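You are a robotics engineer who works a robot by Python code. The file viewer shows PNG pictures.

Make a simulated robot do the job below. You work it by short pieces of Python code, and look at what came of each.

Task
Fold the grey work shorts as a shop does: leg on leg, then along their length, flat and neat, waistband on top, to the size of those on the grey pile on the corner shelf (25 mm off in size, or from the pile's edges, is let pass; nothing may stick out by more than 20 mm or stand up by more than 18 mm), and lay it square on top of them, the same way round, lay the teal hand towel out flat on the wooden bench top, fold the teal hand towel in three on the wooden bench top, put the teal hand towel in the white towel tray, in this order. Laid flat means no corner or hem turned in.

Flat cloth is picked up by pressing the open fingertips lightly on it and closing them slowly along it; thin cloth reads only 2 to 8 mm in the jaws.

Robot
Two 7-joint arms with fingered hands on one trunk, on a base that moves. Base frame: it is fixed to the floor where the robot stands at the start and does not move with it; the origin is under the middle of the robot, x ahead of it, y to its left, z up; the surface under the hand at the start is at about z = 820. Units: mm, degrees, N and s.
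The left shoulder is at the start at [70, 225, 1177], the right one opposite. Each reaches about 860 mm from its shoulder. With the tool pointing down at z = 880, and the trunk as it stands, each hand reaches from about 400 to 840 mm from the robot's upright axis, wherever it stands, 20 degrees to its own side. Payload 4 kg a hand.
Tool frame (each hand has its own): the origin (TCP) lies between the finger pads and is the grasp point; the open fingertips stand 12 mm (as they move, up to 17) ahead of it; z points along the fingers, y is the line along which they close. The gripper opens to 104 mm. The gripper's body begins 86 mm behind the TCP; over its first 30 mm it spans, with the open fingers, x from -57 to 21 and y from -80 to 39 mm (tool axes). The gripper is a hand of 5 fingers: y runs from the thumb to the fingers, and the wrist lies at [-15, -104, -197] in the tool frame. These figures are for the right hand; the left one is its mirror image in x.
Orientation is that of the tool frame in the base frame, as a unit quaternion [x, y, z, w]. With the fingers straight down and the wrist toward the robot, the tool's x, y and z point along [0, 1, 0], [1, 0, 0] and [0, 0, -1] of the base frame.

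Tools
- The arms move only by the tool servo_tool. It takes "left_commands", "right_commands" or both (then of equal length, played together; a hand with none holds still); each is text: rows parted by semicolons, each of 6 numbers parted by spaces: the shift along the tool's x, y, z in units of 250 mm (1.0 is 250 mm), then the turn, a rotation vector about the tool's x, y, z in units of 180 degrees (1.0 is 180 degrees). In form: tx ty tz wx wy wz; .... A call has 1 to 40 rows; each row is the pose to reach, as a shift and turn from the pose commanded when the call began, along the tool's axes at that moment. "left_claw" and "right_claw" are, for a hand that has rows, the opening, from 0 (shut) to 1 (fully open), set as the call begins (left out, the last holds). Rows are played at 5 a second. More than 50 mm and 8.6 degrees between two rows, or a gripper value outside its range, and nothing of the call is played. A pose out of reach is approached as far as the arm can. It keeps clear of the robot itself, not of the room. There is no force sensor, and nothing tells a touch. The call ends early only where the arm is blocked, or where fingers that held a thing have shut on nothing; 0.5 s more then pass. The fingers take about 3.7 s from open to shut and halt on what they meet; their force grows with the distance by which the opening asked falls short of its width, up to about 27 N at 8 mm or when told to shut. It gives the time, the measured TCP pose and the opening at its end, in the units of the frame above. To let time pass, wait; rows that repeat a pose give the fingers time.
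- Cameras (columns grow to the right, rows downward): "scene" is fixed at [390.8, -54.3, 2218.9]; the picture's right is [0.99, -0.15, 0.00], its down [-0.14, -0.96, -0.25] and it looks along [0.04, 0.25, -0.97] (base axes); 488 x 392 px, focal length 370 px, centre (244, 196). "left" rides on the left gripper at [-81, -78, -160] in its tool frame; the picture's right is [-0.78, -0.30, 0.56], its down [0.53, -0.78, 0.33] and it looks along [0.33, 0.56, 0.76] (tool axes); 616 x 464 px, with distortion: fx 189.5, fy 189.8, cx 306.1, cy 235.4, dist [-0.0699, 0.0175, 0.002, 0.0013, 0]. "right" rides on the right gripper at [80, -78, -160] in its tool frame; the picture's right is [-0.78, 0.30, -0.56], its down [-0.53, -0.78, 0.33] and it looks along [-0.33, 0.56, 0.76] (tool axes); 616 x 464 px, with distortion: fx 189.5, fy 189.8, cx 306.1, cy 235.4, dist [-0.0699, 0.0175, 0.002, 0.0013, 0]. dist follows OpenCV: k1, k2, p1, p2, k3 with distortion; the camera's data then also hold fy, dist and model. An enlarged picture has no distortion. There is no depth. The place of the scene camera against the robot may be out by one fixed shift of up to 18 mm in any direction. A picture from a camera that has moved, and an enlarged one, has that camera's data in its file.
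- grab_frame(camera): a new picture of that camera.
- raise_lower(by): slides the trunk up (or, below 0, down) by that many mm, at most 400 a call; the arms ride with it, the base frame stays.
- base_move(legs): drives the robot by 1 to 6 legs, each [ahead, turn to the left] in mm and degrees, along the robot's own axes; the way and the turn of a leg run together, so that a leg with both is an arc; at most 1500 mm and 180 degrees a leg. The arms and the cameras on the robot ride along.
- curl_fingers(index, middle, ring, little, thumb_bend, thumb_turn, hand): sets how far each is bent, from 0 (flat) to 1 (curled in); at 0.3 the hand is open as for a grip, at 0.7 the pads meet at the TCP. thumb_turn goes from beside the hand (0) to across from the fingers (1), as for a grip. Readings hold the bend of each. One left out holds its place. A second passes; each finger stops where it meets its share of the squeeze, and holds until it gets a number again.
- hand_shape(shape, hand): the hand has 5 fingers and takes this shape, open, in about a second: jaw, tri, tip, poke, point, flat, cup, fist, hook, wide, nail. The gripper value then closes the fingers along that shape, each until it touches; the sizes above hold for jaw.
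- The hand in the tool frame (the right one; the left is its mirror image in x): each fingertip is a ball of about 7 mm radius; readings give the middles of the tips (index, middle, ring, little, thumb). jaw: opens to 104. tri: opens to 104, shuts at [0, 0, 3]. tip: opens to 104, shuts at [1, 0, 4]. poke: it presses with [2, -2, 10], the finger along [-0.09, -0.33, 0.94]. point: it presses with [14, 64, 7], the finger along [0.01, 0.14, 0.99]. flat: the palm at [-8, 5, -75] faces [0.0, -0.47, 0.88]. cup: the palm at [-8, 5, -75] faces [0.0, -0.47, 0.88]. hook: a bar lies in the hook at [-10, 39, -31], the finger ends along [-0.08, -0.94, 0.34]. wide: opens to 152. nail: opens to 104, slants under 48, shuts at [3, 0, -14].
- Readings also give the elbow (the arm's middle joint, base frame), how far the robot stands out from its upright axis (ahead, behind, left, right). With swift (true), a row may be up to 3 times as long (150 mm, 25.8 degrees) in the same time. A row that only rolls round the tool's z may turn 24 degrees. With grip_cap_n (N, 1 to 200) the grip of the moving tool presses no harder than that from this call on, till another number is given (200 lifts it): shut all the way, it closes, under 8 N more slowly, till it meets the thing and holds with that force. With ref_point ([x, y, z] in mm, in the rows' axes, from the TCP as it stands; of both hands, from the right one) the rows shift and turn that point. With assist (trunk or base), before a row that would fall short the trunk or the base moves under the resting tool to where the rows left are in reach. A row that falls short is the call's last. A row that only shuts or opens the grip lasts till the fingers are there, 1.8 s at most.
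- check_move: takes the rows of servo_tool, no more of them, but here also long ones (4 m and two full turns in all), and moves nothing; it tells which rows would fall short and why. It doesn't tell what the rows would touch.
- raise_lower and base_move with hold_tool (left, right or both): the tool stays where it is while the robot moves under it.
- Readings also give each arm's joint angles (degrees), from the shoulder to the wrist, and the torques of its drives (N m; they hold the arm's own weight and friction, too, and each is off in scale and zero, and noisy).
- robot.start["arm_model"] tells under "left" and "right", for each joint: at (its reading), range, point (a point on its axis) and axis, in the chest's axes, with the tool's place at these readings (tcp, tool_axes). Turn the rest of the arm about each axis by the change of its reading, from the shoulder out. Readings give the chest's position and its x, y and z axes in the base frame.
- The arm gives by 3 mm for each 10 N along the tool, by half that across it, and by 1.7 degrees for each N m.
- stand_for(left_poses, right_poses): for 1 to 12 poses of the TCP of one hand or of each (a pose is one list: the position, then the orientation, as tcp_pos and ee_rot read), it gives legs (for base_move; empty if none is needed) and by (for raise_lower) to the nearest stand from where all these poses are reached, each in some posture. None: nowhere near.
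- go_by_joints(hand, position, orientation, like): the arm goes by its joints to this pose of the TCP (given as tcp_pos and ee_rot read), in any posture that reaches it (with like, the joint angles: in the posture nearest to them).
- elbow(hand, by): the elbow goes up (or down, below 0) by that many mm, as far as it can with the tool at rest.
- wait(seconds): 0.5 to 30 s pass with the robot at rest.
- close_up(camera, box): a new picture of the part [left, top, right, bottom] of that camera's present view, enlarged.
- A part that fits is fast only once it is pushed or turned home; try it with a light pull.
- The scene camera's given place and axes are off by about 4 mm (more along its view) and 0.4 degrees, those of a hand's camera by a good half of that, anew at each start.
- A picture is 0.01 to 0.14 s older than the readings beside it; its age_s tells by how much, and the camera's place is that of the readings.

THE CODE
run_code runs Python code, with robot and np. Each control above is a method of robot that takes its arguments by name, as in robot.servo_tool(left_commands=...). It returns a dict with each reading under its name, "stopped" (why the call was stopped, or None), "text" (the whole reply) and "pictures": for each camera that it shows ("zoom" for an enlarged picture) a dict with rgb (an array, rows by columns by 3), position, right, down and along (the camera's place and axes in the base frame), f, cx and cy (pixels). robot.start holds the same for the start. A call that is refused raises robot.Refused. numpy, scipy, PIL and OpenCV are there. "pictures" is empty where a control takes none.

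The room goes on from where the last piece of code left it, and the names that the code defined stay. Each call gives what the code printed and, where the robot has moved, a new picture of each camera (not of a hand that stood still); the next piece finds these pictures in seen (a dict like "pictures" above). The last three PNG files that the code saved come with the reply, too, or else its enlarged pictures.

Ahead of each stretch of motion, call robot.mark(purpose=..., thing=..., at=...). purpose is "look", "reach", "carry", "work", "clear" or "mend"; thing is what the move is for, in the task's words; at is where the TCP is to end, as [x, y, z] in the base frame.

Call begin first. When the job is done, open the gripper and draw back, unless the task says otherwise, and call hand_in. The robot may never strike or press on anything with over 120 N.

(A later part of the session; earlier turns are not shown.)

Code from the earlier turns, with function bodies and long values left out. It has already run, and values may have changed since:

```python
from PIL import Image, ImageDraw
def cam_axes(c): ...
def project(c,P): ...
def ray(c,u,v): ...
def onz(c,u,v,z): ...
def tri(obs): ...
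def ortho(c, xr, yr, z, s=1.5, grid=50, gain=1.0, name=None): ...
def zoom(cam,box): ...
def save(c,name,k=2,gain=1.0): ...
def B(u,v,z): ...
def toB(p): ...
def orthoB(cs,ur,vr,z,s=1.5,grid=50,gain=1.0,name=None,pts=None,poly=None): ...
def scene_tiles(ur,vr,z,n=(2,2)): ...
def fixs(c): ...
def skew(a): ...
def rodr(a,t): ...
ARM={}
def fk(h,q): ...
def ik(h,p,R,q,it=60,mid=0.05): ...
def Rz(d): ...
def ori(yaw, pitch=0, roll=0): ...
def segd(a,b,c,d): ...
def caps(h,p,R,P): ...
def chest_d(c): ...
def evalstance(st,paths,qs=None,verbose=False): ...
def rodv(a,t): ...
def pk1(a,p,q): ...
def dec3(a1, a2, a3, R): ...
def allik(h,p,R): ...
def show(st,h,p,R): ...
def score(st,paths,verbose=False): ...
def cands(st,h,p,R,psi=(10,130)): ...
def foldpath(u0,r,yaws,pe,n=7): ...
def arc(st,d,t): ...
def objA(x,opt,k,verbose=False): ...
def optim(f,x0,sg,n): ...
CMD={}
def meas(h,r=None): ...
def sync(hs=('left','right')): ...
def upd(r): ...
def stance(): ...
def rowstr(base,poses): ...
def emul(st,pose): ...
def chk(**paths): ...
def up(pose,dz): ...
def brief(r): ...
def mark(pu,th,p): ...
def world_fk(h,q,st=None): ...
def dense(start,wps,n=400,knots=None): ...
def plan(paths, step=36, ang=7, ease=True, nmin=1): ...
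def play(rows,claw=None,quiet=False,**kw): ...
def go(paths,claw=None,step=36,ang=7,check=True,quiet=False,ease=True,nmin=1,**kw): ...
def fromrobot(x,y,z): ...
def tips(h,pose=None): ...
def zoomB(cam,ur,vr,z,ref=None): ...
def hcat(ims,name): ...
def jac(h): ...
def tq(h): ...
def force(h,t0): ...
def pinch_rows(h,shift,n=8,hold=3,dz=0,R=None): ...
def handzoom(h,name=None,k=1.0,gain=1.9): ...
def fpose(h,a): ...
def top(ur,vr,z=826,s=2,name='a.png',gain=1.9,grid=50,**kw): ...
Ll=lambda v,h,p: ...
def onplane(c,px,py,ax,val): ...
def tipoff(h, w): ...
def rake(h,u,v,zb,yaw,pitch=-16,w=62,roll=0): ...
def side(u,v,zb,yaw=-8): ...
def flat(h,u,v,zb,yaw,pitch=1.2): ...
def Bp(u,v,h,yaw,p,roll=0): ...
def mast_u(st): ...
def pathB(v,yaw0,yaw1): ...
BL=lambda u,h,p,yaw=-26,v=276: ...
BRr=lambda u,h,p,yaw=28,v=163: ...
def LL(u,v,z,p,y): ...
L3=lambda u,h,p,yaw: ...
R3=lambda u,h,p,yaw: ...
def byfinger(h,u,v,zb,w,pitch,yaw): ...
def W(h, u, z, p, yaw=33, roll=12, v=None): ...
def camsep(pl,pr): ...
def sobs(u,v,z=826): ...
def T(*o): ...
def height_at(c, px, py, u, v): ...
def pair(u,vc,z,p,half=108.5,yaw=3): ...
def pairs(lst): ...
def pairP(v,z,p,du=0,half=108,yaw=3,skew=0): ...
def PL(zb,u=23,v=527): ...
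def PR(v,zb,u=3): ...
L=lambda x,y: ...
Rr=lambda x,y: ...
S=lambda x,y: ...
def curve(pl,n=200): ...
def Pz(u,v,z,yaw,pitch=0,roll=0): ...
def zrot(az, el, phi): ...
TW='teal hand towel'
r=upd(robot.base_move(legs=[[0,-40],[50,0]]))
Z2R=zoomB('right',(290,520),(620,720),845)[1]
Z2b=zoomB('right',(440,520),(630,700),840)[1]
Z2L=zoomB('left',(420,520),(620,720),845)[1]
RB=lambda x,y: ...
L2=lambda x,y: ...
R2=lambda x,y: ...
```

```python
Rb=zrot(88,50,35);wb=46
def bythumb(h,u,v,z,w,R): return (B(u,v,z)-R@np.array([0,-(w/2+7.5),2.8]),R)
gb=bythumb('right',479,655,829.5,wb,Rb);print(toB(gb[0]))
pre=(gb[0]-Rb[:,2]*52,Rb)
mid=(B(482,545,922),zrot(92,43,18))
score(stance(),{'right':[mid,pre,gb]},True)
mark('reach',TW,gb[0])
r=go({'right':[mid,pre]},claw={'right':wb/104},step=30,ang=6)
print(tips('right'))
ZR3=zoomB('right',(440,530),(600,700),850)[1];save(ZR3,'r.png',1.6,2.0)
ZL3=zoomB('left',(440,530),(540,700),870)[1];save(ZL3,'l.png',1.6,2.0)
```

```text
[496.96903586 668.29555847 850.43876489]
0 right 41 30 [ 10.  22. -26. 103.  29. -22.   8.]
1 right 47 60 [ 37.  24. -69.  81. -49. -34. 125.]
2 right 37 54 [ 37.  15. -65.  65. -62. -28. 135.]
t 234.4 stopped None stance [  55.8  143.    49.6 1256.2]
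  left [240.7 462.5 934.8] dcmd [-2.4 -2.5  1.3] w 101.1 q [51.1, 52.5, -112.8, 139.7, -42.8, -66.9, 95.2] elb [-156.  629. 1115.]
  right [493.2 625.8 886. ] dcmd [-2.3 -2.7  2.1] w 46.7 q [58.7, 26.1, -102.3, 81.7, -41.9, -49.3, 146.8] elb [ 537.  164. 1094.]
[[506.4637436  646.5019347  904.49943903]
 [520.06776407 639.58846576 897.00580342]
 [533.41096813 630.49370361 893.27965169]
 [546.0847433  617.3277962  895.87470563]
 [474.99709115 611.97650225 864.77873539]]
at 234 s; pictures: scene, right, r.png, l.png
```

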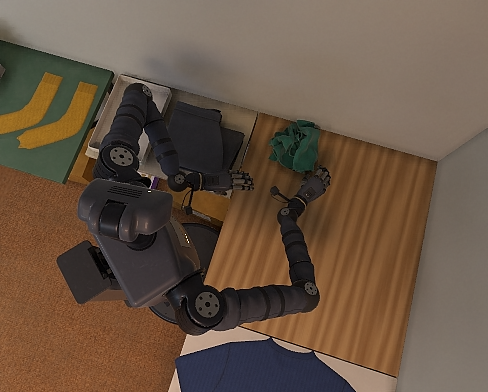

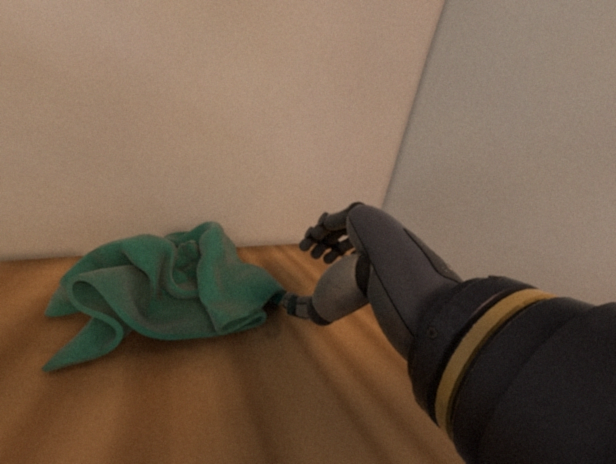

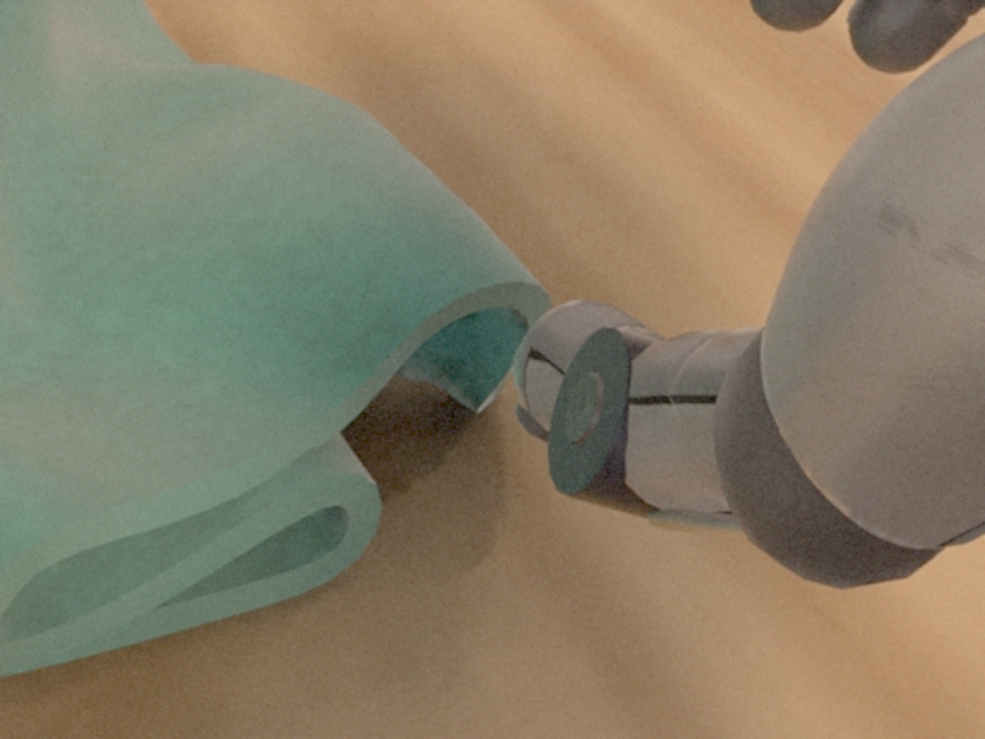

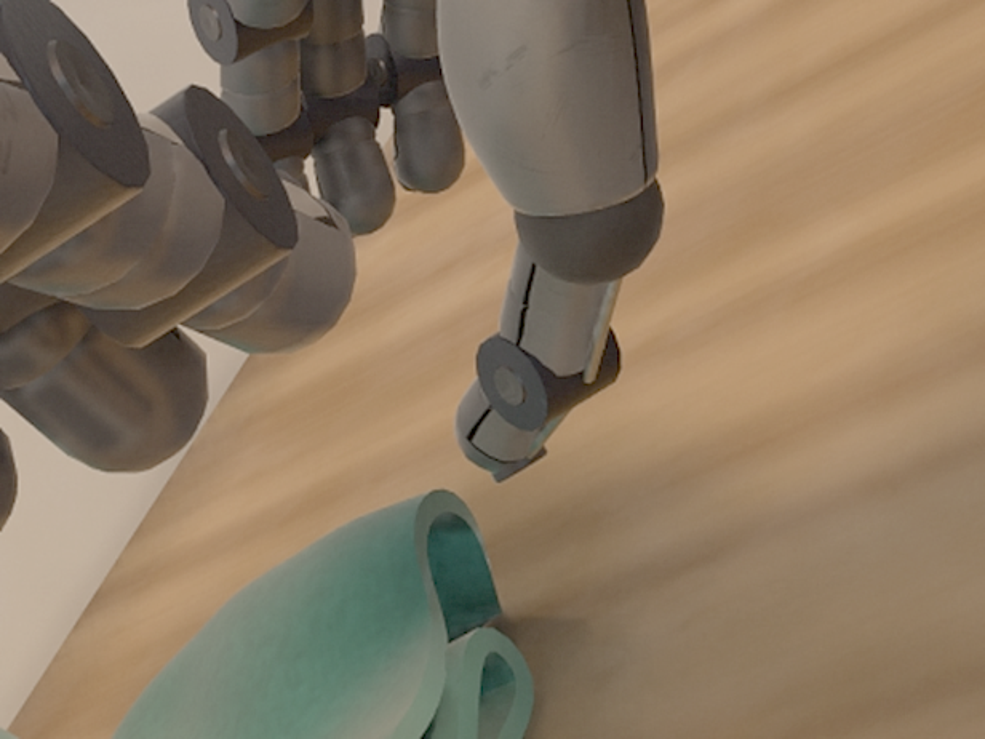

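```python
sync()
R3=lambda x,y:(ZR3,x/1.6,y/1.6);L3=lambda x,y:(ZL3,x/1.6,y/1.6)
print('thumb',T(R3(572,360),L3(497,428)),'told',tips('right')[4])
print('thumb joint disc',T(R3(585,408),L3(510,383)))
print('thumb knuckle',T(R3(830,470),L3(590,215)))
print('knee',T(R3(480,410),L3(500,613)))
print('arch top inner',T(R3(478,312),L3(436,520)),T(R3(478,312),RB(500,358)))
print('arch wall inner',T(R3(528,325),L3(465,520)),T(R3(528,325),RB(556,420)))
print('nose',T(R3(362,470),L3(492,640)))
tt=B(*tips('right')[4]);print(project(ZR3,tt)*1.6,project(ZL3,tt)*1.6)
# draw the way of the thumb tip
gb=bythumb('right',479,655,829.5,46.7,Rb)
ims=[]
for c in (ZR3,ZL3):
    I=Image.fromarray(np.clip(255*(c['rgb']/255.)**0.5,0,255).astype(np.uint8));D=ImageDraw.Draw(I)
    for s_ in (0,15,30,45):
        p=B(479,655,829.5)-Rb[:,2]*s_;uv=project(c,p);rr=7*c['f']/np.linalg.norm(p-np.array(c['position']))
        D.ellipse([uv[0]-rr,uv[1]-rr,uv[0]+rr,uv[1]+rr],outline=(255,0,0))
    ims.append(I)
hcat(ims,'way.png')
```

```text
thumb (array([472.1, 612. , 867.9]), [0.3, 0.3]) told [474.99709115 611.97650225 864.77873539]
thumb joint disc (array([459.5, 593.6, 879.4]), [0.6, 0.6])
thumb knuckle (array([456.7, 560.2, 899. ]), [0.2, 0.2])
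knee (array([489.3, 652.5, 826.6]), [1.1, 1.1])
arch top inner (array([477.1, 639.3, 855. ]), [0.7, 0.7]) (array([477.6, 639.5, 852.8]), [1.1, 1.1])
arch wall inner (array([488.6, 643.8, 847.1]), [0.9, 0.9]) (array([488.7, 642.7, 847.6]), [0.5, 0.5])
nose (array([462.5, 636. , 836.9]), [0.1, 0.1])
[586.80681902 375.67254475] [515.67084914 431.18234955]
at 234 s; pictures: way.png
```

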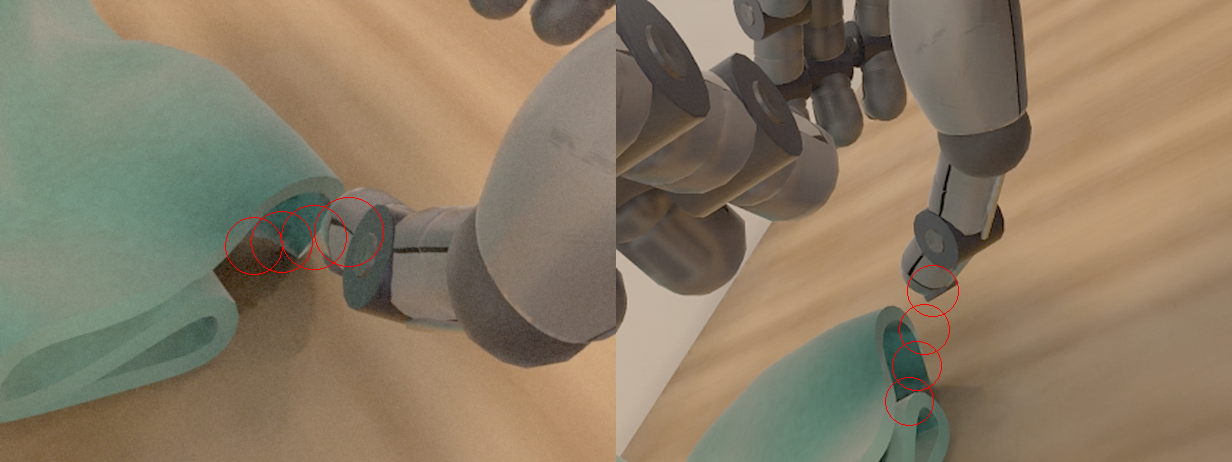

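```python
p1=bythumb('right',477,629,842,46.7,Rb);p2=bythumb('right',480.5,656,830.5,46.7,Rb)
r=go({'right':[p1,p2]},step=14)
ims=[]
for h in ('right','left'):
    c=zoomB(h,(450,530),(620,700),850)[1];ims.append(Image.fromarray(np.clip(255*(c['rgb']/255.)**0.5,0,255).astype(np.uint8)))
hcat(ims,'in.png');print(tips('right'))
```

```text
t 236.1 stopped None stance [  55.6  143.2   49.6 1256.5]
  left [240.7 462.5 934.8] dcmd [-0.   0.1  0. ] w 101.1 q [51.1, 52.5, -112.8, 139.6, -42.9, -66.9, 95.2] elb [-156.  628. 1115.]
  right [499.3 670.  851.8] dcmd [0.7 0.5 0.1] w 46.7 q [56.8, 16.3, -102.2, 63.5, -47.1, -43.8, 155.1] elb [ 502.  206. 1077.]
[[512.45711492 690.71296765 870.36739553]
 [526.0955697  683.83068754 862.90771916]
 [539.46483837 674.76186568 859.21189376]
 [552.15128971 661.61272607 861.82992357]
 [481.17025991 656.18879425 830.50382626]]
at 236 s; pictures: scene, right, in.png
```

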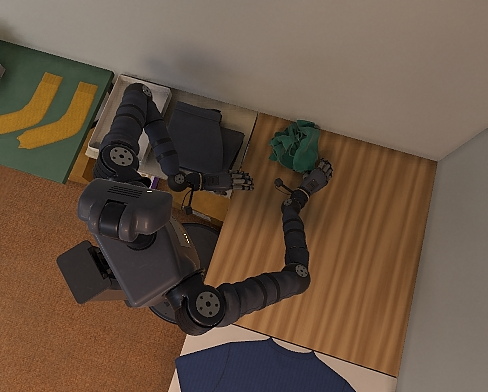

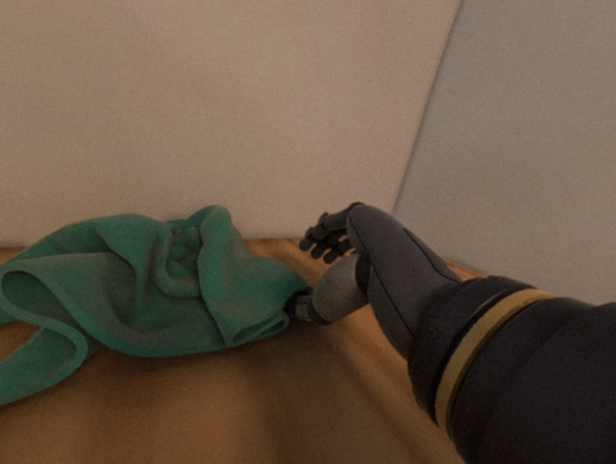

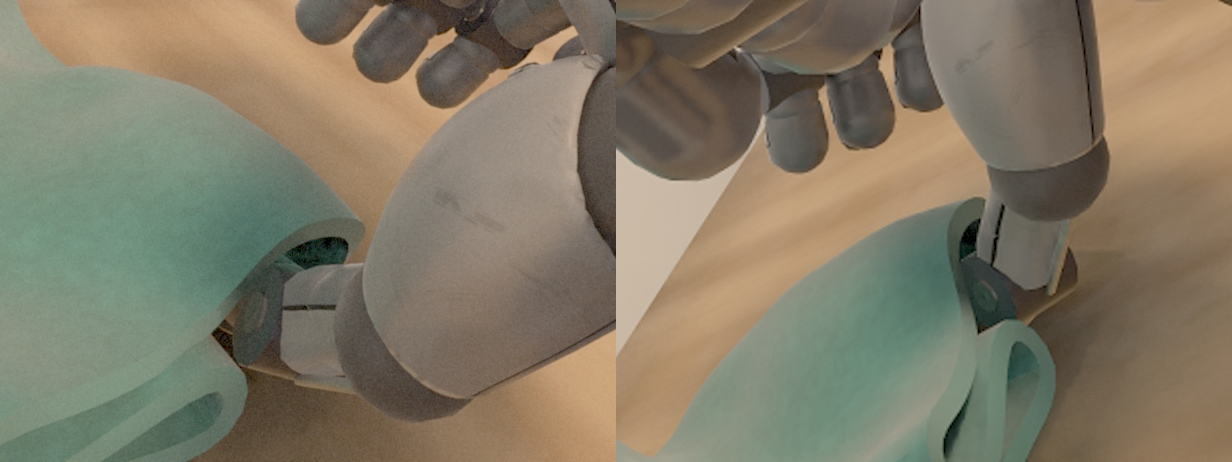

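```python
p,R=CMD['right']
r=play({'right':[(p,R)]},claw={'right':0},grip_cap_n=22)
mark('work',TW,B(700,520,990))
r=go({'right':[(B(520,655,895),zrot(90,47,25)),(B(560,625,935),zrot(92,42,12))]},step=25,ang=6)
ims=[]
c=zoomB('right',(480,620),(580,700),920)[1];ims.append(Image.fromarray(np.clip(255*(c['rgb']/255.)**0.5,0,255).astype(np.uint8)))
c=zoomB('left',(480,620),(580,700),920)[1];ims.append(Image.fromarray(np.clip(255*(c['rgb']/255.)**0.5,0,255).astype(np.uint8)))
hcat(ims,'in.png')
top((230,700),(480,860),z=840,s=2,name='t.png')
```

```text
t 238.9 stopped None stance [  55.6  143.2   49.6 1256.5]
  left [240.5 462.7 934.7] dcmd [-0.2  0.2 -0.1] w 101.1 q [51.1, 52.5, -112.8, 139.6, -42.9, -66.9, 95.2] elb [-156.  628. 1115.]
  right [499.1 670.  851.9] dcmd [0.4 0.5 0.2] w 0.0 q [56.8, 16.2, -102.2, 63.5, -47.1, -43.8, 155.0] elb [ 502.  206. 1077.]
t 240.5 stopped None stance [  55.8  143.    49.6 1256.6]
  left [240.7 462.5 934.8] dcmd [-0.   0.1  0. ] w 101.1 q [51.1, 52.5, -112.8, 139.6, -42.9, -66.9, 95.3] elb [-156.  628. 1115.]
  right [560.5 625.5 935.8] dcmd [0.5 0.5 0.8] w 0.0 q [70.0, 34.7, -103.1, 77.1, -64.2, -19.5, 154.2] elb [ 574.  141. 1156.]
at 241 s; pictures: scene, right, in.png, t.png
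```

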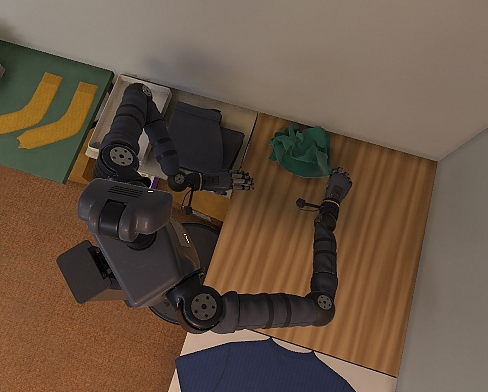

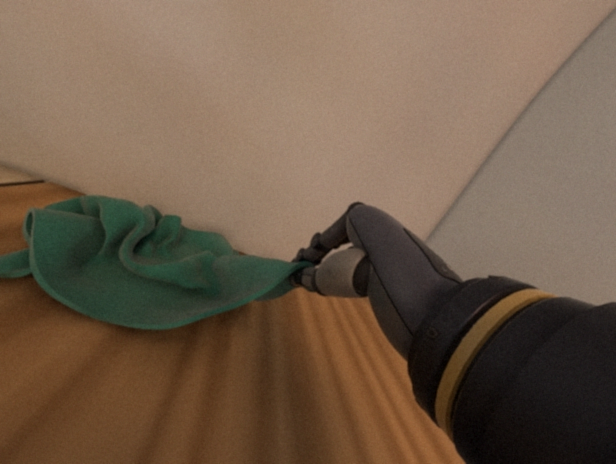

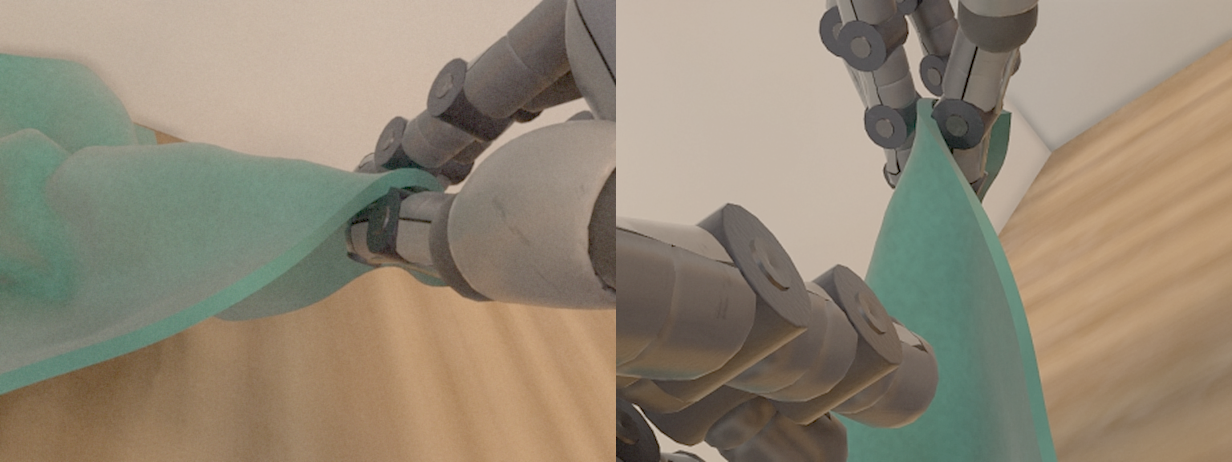

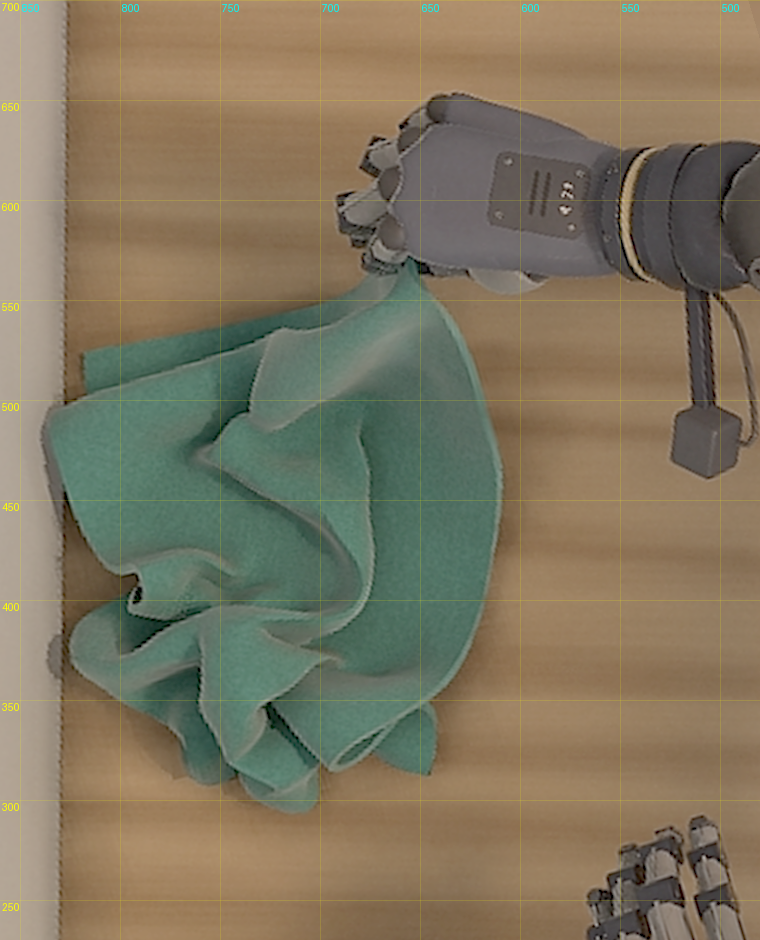

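```python
paths={'right':[Pz(630,585,970,95,38,5),Pz(700,540,1000,95,35,5)],'left':[Pz(262,530,935,40,22),Pz(285,590,915,55,8)]}
score(stance(),paths,True)
mark('work',TW,B(700,540,1000))
r=go(paths,claw={'left':50/104},step=24,ang=6)
top((230,800),(440,860),z=830,s=1.8,name='t.png')
ZA=zoomB('left',(280,420),(590,720),835)[1];save(ZA,'l.png',1.6,2.0)
```

```text
0 right 49 42 [ 42.  27. -30.  64. 101. -43. -61.]
0 left 8 12 [ -8.  15. -30. 136. -15. -67.  26.]
  arms 266
1 right 36 12 [ 45.  18.   2.  57.  76. -68. -63.]
1 left 22 12 [  8.   8. -27. 122. -13. -87.  31.]
  arms 267
t 243.7 stopped None stance [  55.6  143.2   49.6 1257.1]
  left [285.  590.2 915.8] dcmd [-0.   0.2  0.8] w 49.8 q [60.8, 40.1, -89.9, 121.9, 15.9, -85.8, 91.6] elb [ -71.  647. 1128.]
  right [ 699.7  540.2 1000.9] dcmd [-0.3  0.2  0.9] w 0.0 q [54.1, 38.6, -46.0, 56.6, -58.3, 45.4, 112.3] elb [ 566.   95. 1112.]
at 244 s; pictures: scene, right, left, t.png, l.png
```

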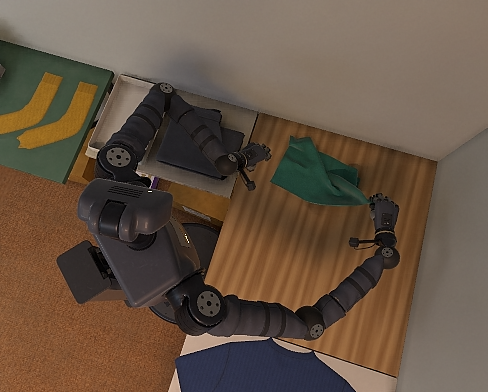

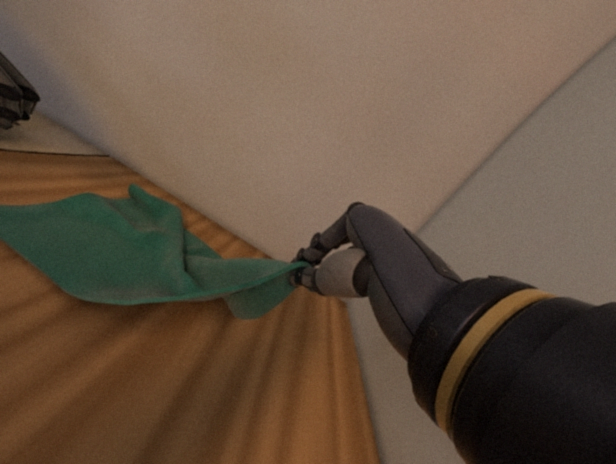

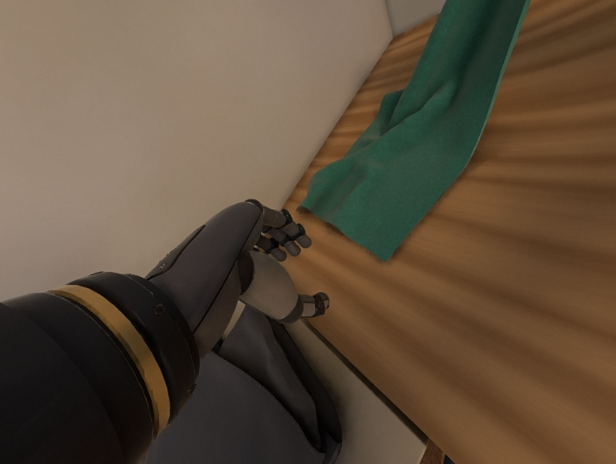

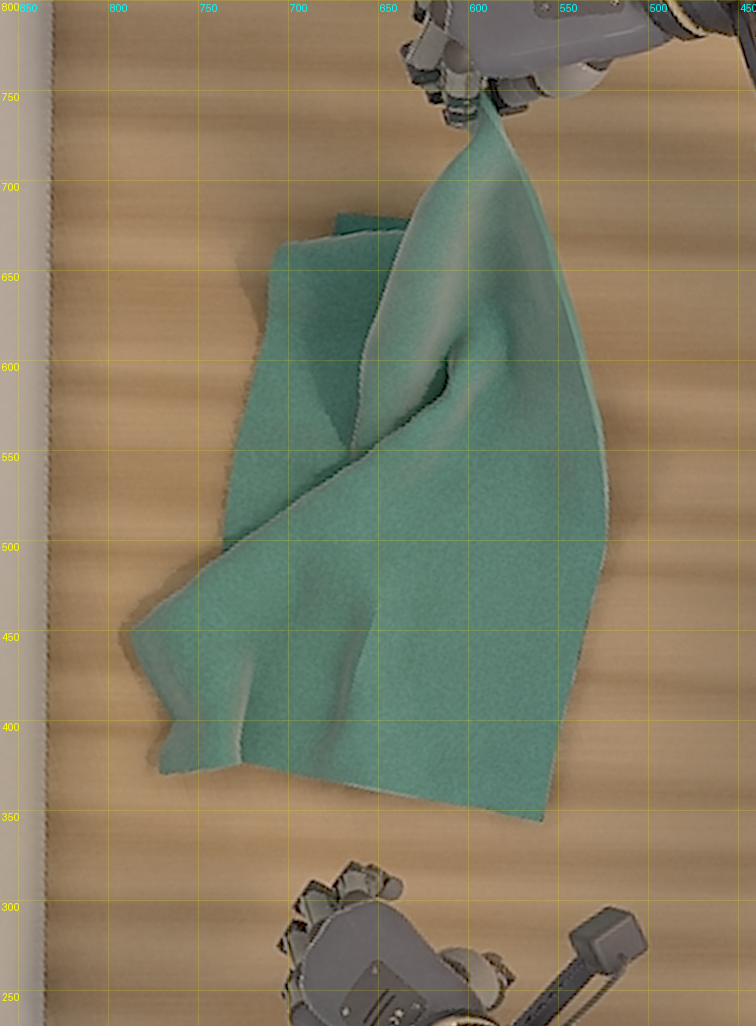

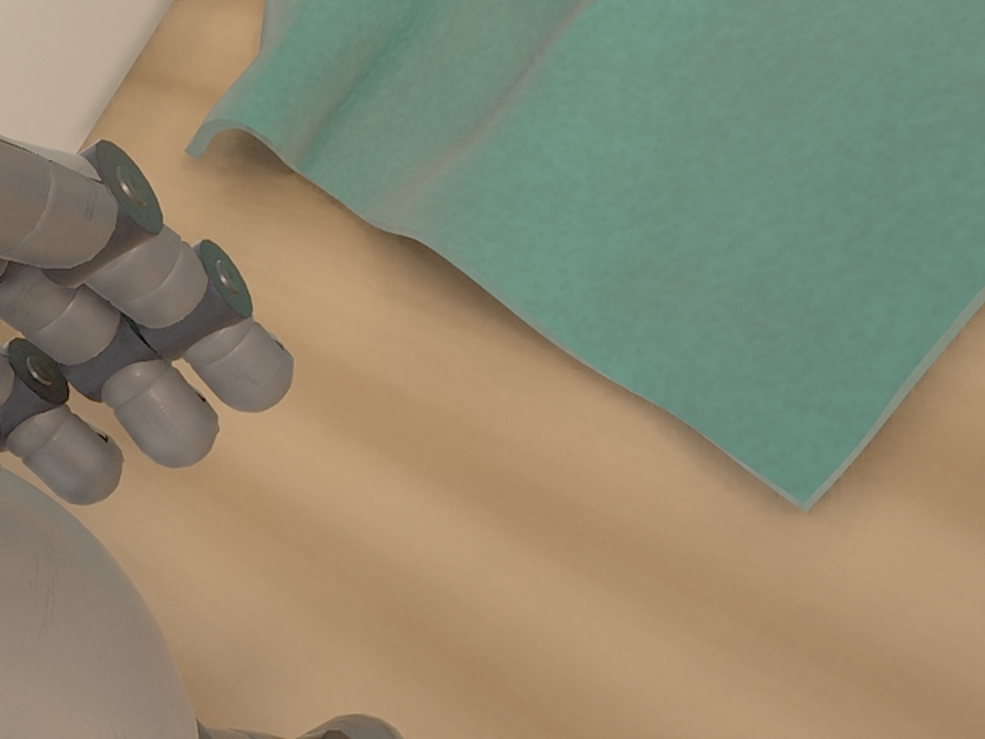

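```python
a=toB(onz(ZA,806/1.6,508/1.6,824));e=toB(onz(ZA,900/1.6,398/1.6,826));s_=toB(onz(ZA,690/1.6,422/1.6,824))
print(a,e,s_,np.degrees(np.arctan2(*(e-a)[1::-1])),np.degrees(np.arctan2(*(s_-a)[1::-1])))
dl=(e-a)[:2]/np.linalg.norm((e-a)[:2]);yaw=57;d=np.array([np.cos(np.radians(yaw)),np.sin(np.radians(yaw))])
E=a[:2]+dl*15
c=E+d*(40-32)
g=Pz(c[0],c[1],832.3,yaw,3);print(E,c)
paths={'left':[Pz(c[0]-10,c[1]+4,872,yaw,4),g]}
score(stance(),paths,True)
mark('reach',TW,g[0])
r=go(paths,step=22,ang=6)
print(tips('left'))
handzoom('left').save('l.png')
```

```text
[341.61270882 564.84002715 824.        ] [367.03296861 558.35636576 826.        ] [348.86952506 593.8076961  824.        ] -14.308716025304788 75.93602431126563
[356.14738101 561.13283085] [360.50449329 567.8421954 ]
0 left 37 96 [  76.   24. -110.  105.   28.  -78.  107.]
1 left 39 90 [  68.   22. -106.   99.   23.  -76.  104.]
t 245.9 stopped None stance [  55.3  142.9   49.6 1256.2]
  left [360.8 568.3 834. ] dcmd [0.3 0.5 1.7] w 49.8 q [57.1, 23.5, -91.9, 98.9, 16.9, -80.2, 93.2] elb [  12.  613. 1087.]
  right [ 699.5  539.9 1001.2] dcmd [-0.5 -0.1  1.2] w 0.0 q [54.2, 38.7, -46.1, 56.7, -58.4, 45.3, 112.4] elb [ 566.   95. 1112.]
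[[383.9793843  592.00538113 831.46432242]
 [369.63265933 601.31157349 831.93999704]
 [355.34644761 611.08611418 835.84160043]
 [344.02598074 621.22019339 847.25420173]
 [343.13334735 540.96829231 828.92920298]]
at 246 s; pictures: scene, left, l.png
```

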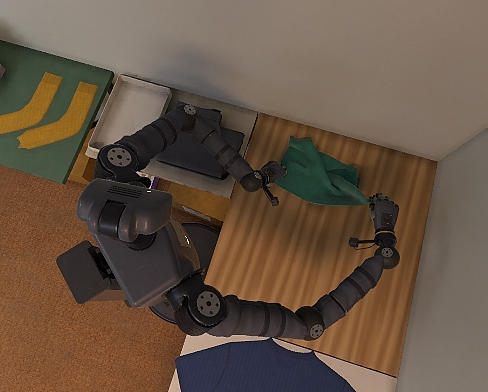

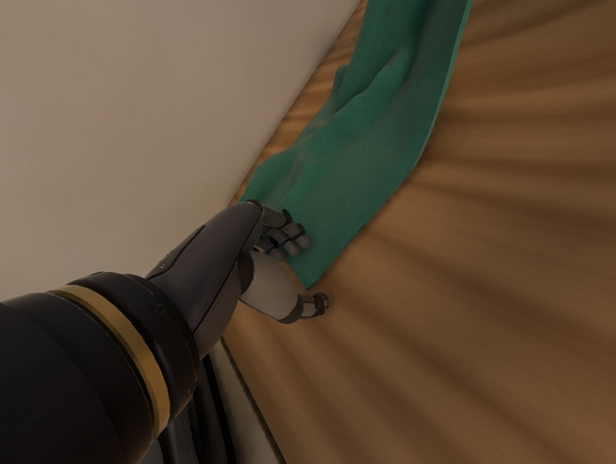

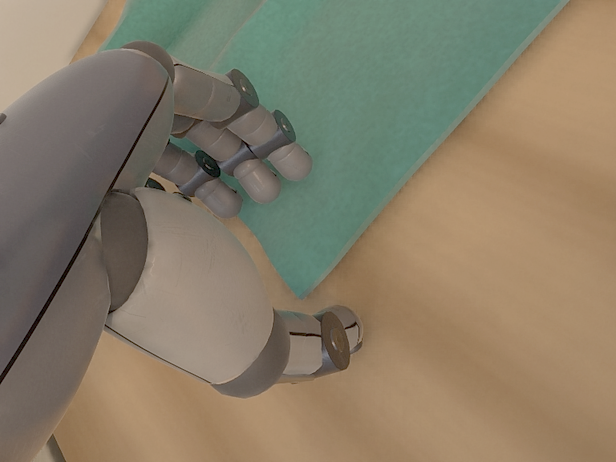

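```python
r=play({'left':pinch_rows('left',21,n=8,hold=3,dz=-0.5)},claw={'left':0},grip_cap_n=22)
im1=handzoom('left')
c=zoomB('right',(330,430),(540,640),850)[1];im2=Image.fromarray(np.clip(255*(c['rgb']/255.)**0.5,0,255).astype(np.uint8))
hcat([im1,im2],'l.png')
```

```text
t 248.7 stopped None stance [  55.5  142.9   49.6 1256.2]
  left [373.6 586.3 834.6] dcmd [1.7 0.9 2.8] w 0.0 q [57.8, 22.8, -90.8, 95.1, 17.9, -77.5, 91.1] elb [  17.  614. 1090.]
  right [ 699.6  539.9 1000.9] dcmd [-0.4 -0.1  0.9] w 0.0 q [54.2, 38.7, -46.1, 56.7, -58.4, 45.3, 112.4] elb [ 566.   95. 1111.]
at 249 s; pictures: scene, left, l.png
```

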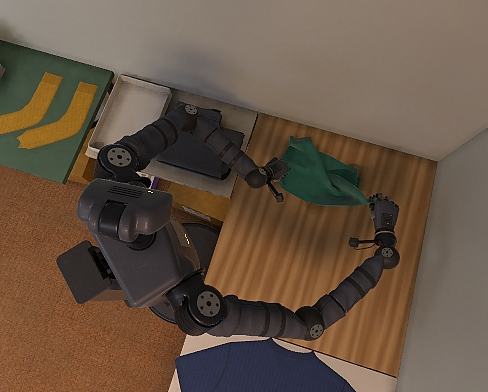

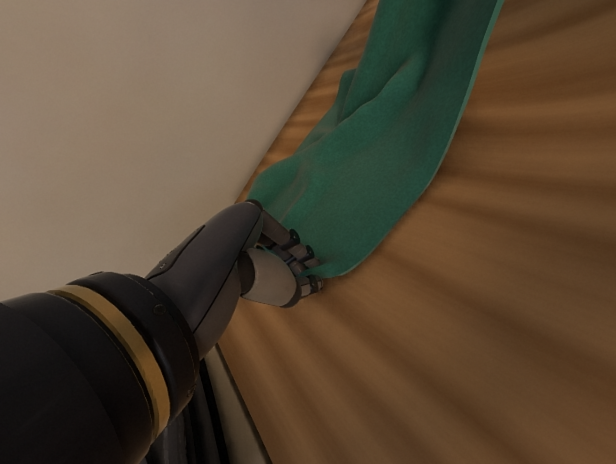

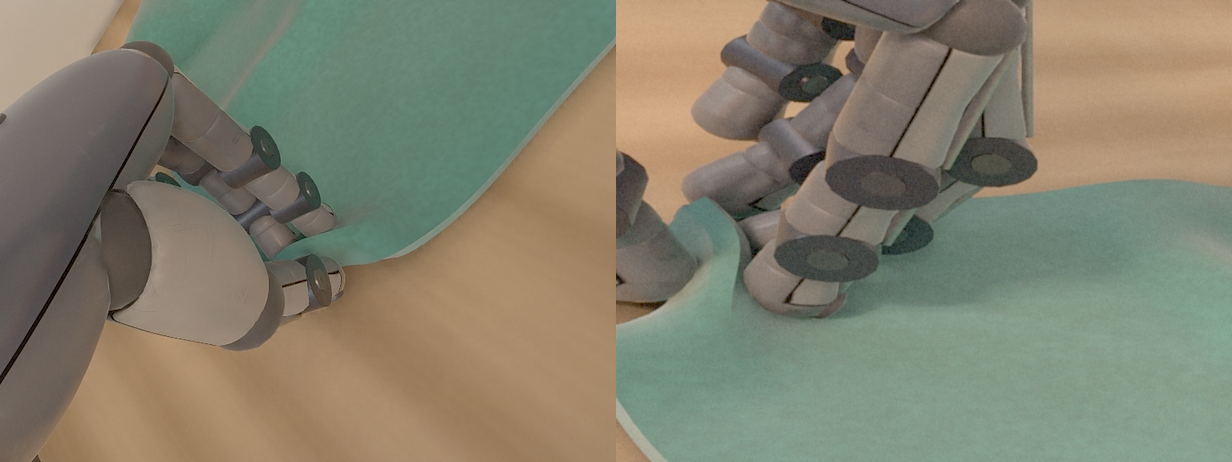

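```python
paths={'left':[Pz(362,600,905,55,8),Pz(335,635,1030,48,15),Pz(310,660,1140,38,20)],
       'right':[Pz(697,520,1025,92,33,3),Pz(670,470,1085,78,26),Pz(625,420,1140,58,20)]}
print([np.round(np.linalg.norm(a[0]-b[0])) for a,b in zip(paths['left'],paths['right'])])
score(stance(),paths,True)
mark('work',TW,paths['left'][-1][0])
r=go(paths,step=28,ang=6)
```

```text
[np.float64(365.0), np.float64(377.0), np.float64(396.0)]
0 left 38 96 [  78.   26. -107.  106.   26.  -77.  103.]
0 right 59 48 [ 45.  38. -29.  70.  97. -48. -49.]
  arms 225
1 left 24 54 [ 47.  32. -52. 120.  15. -90.  57.]
1 right 45 30 [ 35.  32.  -6.  99.  54. -67. -13.]
  arms 224
2 left 19 36 [ 44.  26. -25. 125.  26. -95.  30.]
2 right 24 30 [ 38.  32.  -8. 120.  33. -91.  17.]
  arms 218
t 252.3 stopped None stance [  56.   143.3   49.6 1256.4]
  left [ 309.7  660.1 1140.5] dcmd [-0.3  0.1  0.5] w 0.0 q [83.2, 52.3, -75.3, 124.7, 41.8, -71.7, 64.6] elb [-121.  669. 1236.]
  right [ 624.9  419.5 1139.5] dcmd [-0.1 -0.5 -0.5] w 0.0 q [37.5, 6.7, 9.0, 120.0, -163.3, 101.9, 172.6] elb [ 443.  188. 1009.]
at 252 s; pictures: scene, right, left
```

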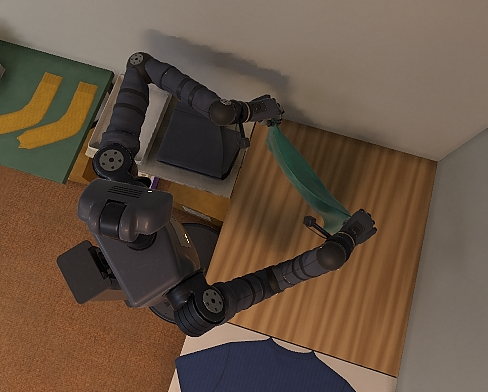

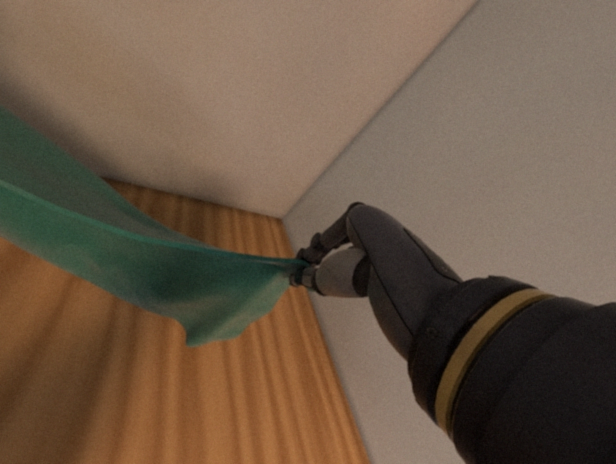

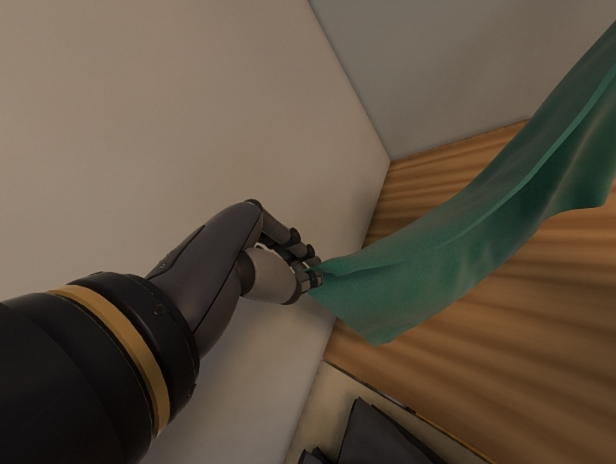

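```python
print(np.round(np.degrees(ARM['right']['rng'])).tolist());print(np.round(np.degrees(ARM['left']['rng'])).tolist())
CL=robot.grab_frame(camera='left')['pictures']['left'];CR=robot.grab_frame(camera='right')['pictures']['right']
ZL4=zoom('left',[290,20,616,400]);ZR4=zoom('right',[0,90,340,370])
save(ZL4,'l.png',1.7,2.0);save(ZR4,'r.png',1.7,2.0)
ZS4=fixs(zoom('scene',[250,100,380,250]));save(ZS4,'s.png',2.2,2.0)
print(ZL4['rgb'].shape,toB(CL['position']),toB(CR['position']))
```

```text
[[-66.0, 170.0], [-23.0, 147.0], [-147.0, 147.0], [2.0, 144.0], [-164.0, 164.0], [-115.0, 115.0], [-172.0, 172.0]]
[[-66.0, 170.0], [-23.0, 147.0], [-147.0, 147.0], [2.0, 144.0], [-164.0, 164.0], [-115.0, 115.0], [-172.0, 172.0]]
(462, 616, 3) [ 258.3904248   516.82278237 1263.5       ] [ 489.31040483  354.06460954 1263.        ]
at 256 s; pictures: l.png, r.png, s.png
```

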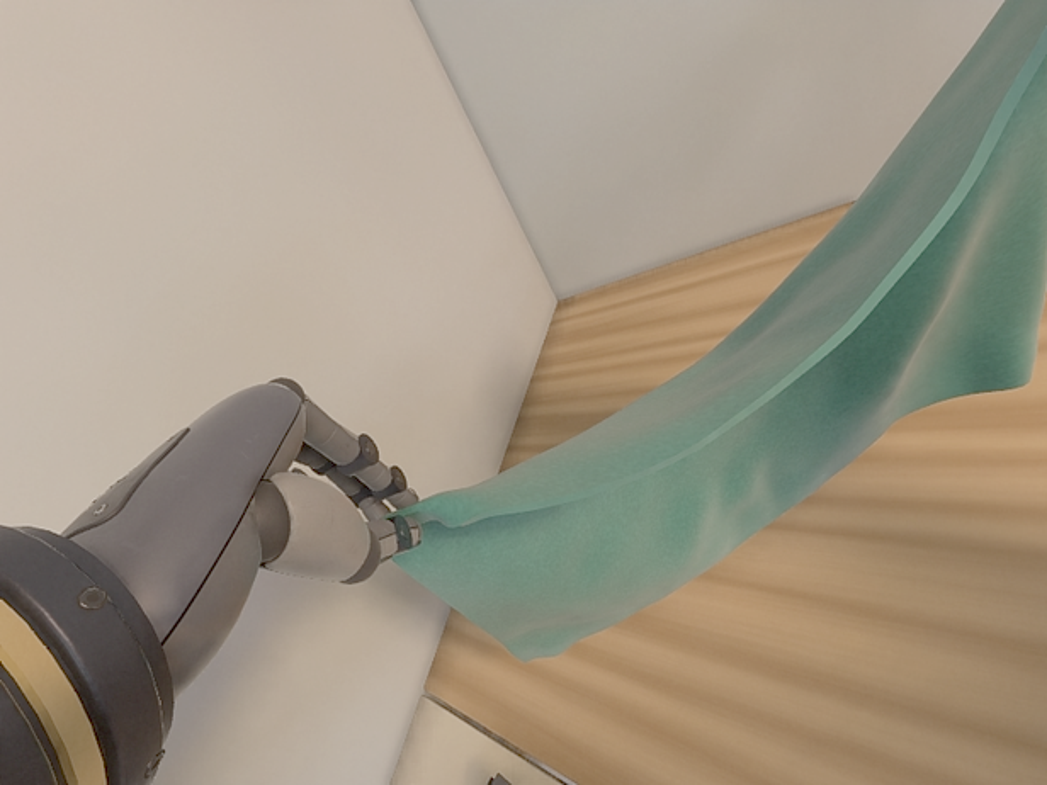

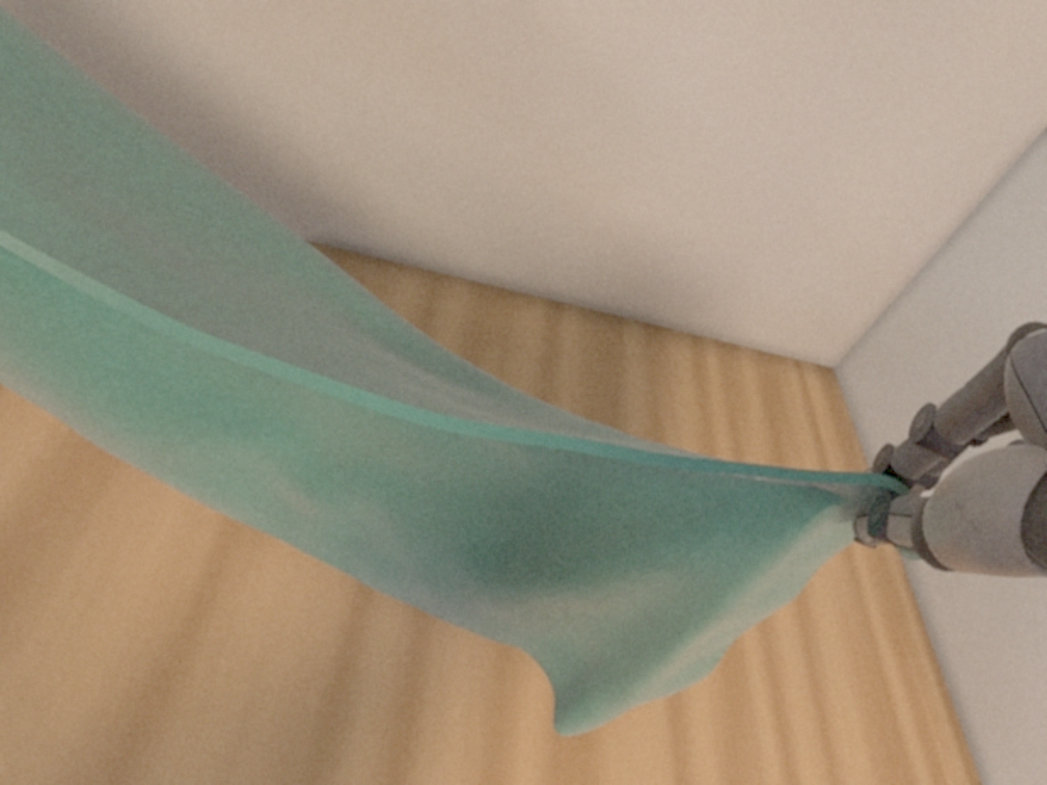

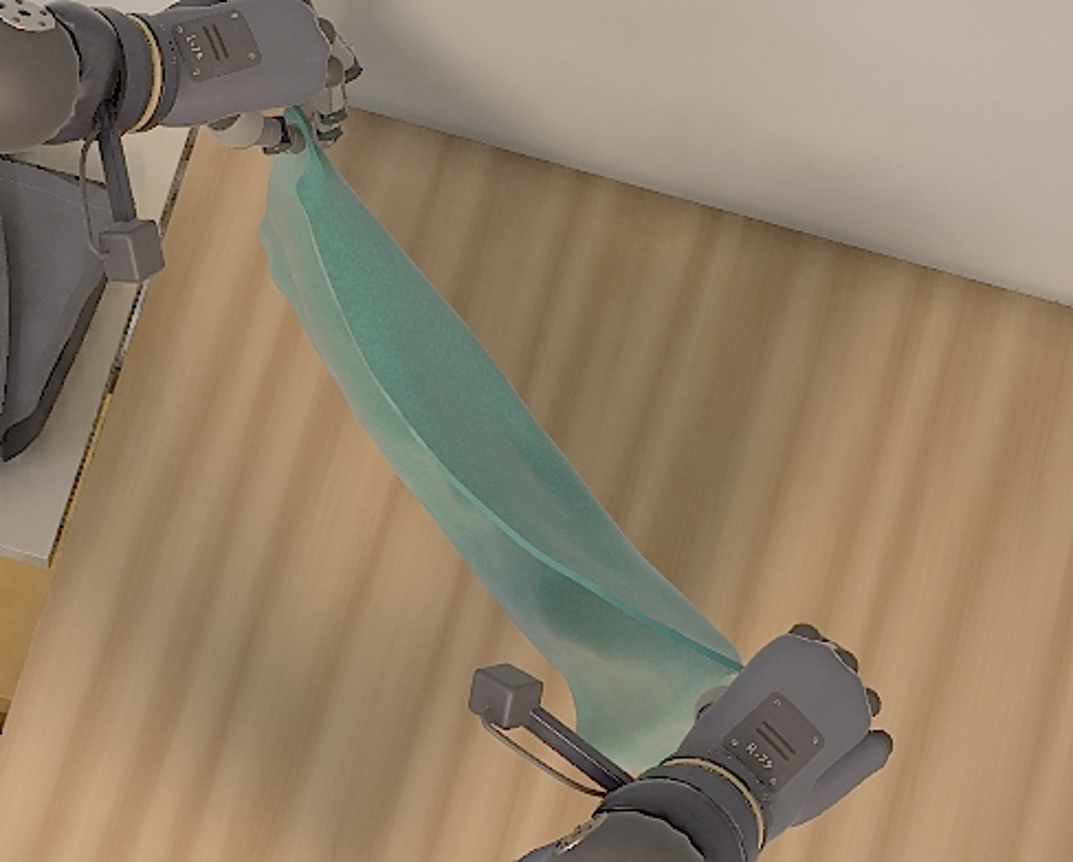

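```python
def match(cA,ptsA,kA,cB,plB,kB):
    out=[];cb=curve(plB,300)
    for p in ptsA:
        best=None
        for q in cb:
            P,e=tri([(cA,p[0]/kA,p[1]/kA),(cB,q[0]/kB,q[1]/kB)])
            if best is None or e[0]<best[1]: best=(toB(P),e[0])
        out.append(best)
    return out
eS=[(303,125),(312,165),(298,185),(315,255),(340,330),(375,390),(420,450),(500,530),(600,595),(680,635),(740,665)]
eL=[(420,512),(452,526),(520,515),(620,487),(700,445),(760,400),(830,345),(900,270),(960,190),(1000,115),(1044,40)]
eR=[(0,235),(100,292),(200,340),(300,378),(400,410),(500,435),(600,449),(700,463),(800,473),(890,480)]
for P,e in match(ZS4,eS[2:],2.2,ZL4,eL,1.7): print('SL',np.round(P),e)
for P,e in match(ZS4,eS[5:],2.2,ZR4,eR,1.7): print('SR',np.round(P),e)
for P,e in match(ZL4,eL[4:],1.7,ZR4,eR,1.7): print('LR',np.round(P),e)
print('corner c',T((ZL4,1030/1.7,382/1.7),(ZR4,557/1.7,735/1.7)))
print('corner d',T((ZL4,522/1.7,660/1.7),(ZS4,260/2.2,228/2.2)))
```

```text
SL [ 315.  627. 1129.] 0.3
SL [ 334.  596. 1115.] 0.1
SL [ 359.  559. 1108.] 0.1
SL [ 387.  531. 1109.] 0.0
SL [ 419.  501. 1119.] 0.0
SL [ 472.  473. 1117.] 2.5
SL [ 544.  477. 1029.] 0.0
SL [619. 505. 897.] 0.0
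SL [679. 520. 812.] 0.1
SR [ 393.  557. 1047.] 6.0
SR [ 420.  507. 1104.] 1.1
SR [ 472.  473. 1108.] 0.1
SR [ 530.  449. 1122.] 0.2
SR [ 573.  436. 1135.] 0.1
SR [ 604.  425. 1150.] 0.1
LR [459. 565. 987.] 0.0
LR [ 450.  531. 1041.] 0.0
LR [ 423.  508. 1101.] 0.0
LR [ 472.  486. 1090.] 0.0
LR [ 501.  469. 1100.] 0.0
LR [ 529.  458. 1109.] 0.0
LR [ 549.  448. 1121.] 0.0
corner c (array([574.1, 411.8, 886. ]), [0.6, 0.6])
corner d (array([287.4, 697.1, 897.1]), [0.1, 0.1])
at 256 s; pictures: none, as the robot has not moved
```

```python
st2=(56,143,15,1256)
u0,v0=290,55
layR=[Pz(u0+340,v0+25,1130,10,20),Pz(u0+180,v0+25,975,10,30),Pz(u0+20,v0+25,850,10,35)]
em=[emul(st2,p) for p in layR]
print([np.round(toB(p[0])) for p in em])
rows=plan({'right':em},step=45,ang=8)
r=chk(right=rows['right']);print(r.keys())
```

```text
[array([ 564.,  418., 1130.]), array([432., 327., 975.]), array([301., 236., 850.])]
right hand would fall short: row 1, 2, 3, 4, 5, 6, 7, 8, 9, 10, 11, 12, 13 (row 1: joint 5, 7 at its end (1 is at the shoulder); short by 18.0 mm and 4.0 degrees; another posture of the arm reaches the last pose; with assist the robot looks for a place from which the rows are in reach)
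dict_keys(['stopped', 'text', 'right hand would fall short', 'right fingertips at the last pose, as now bent (base frame)', 'pictures'])
at 256 s; pictures: scene
```

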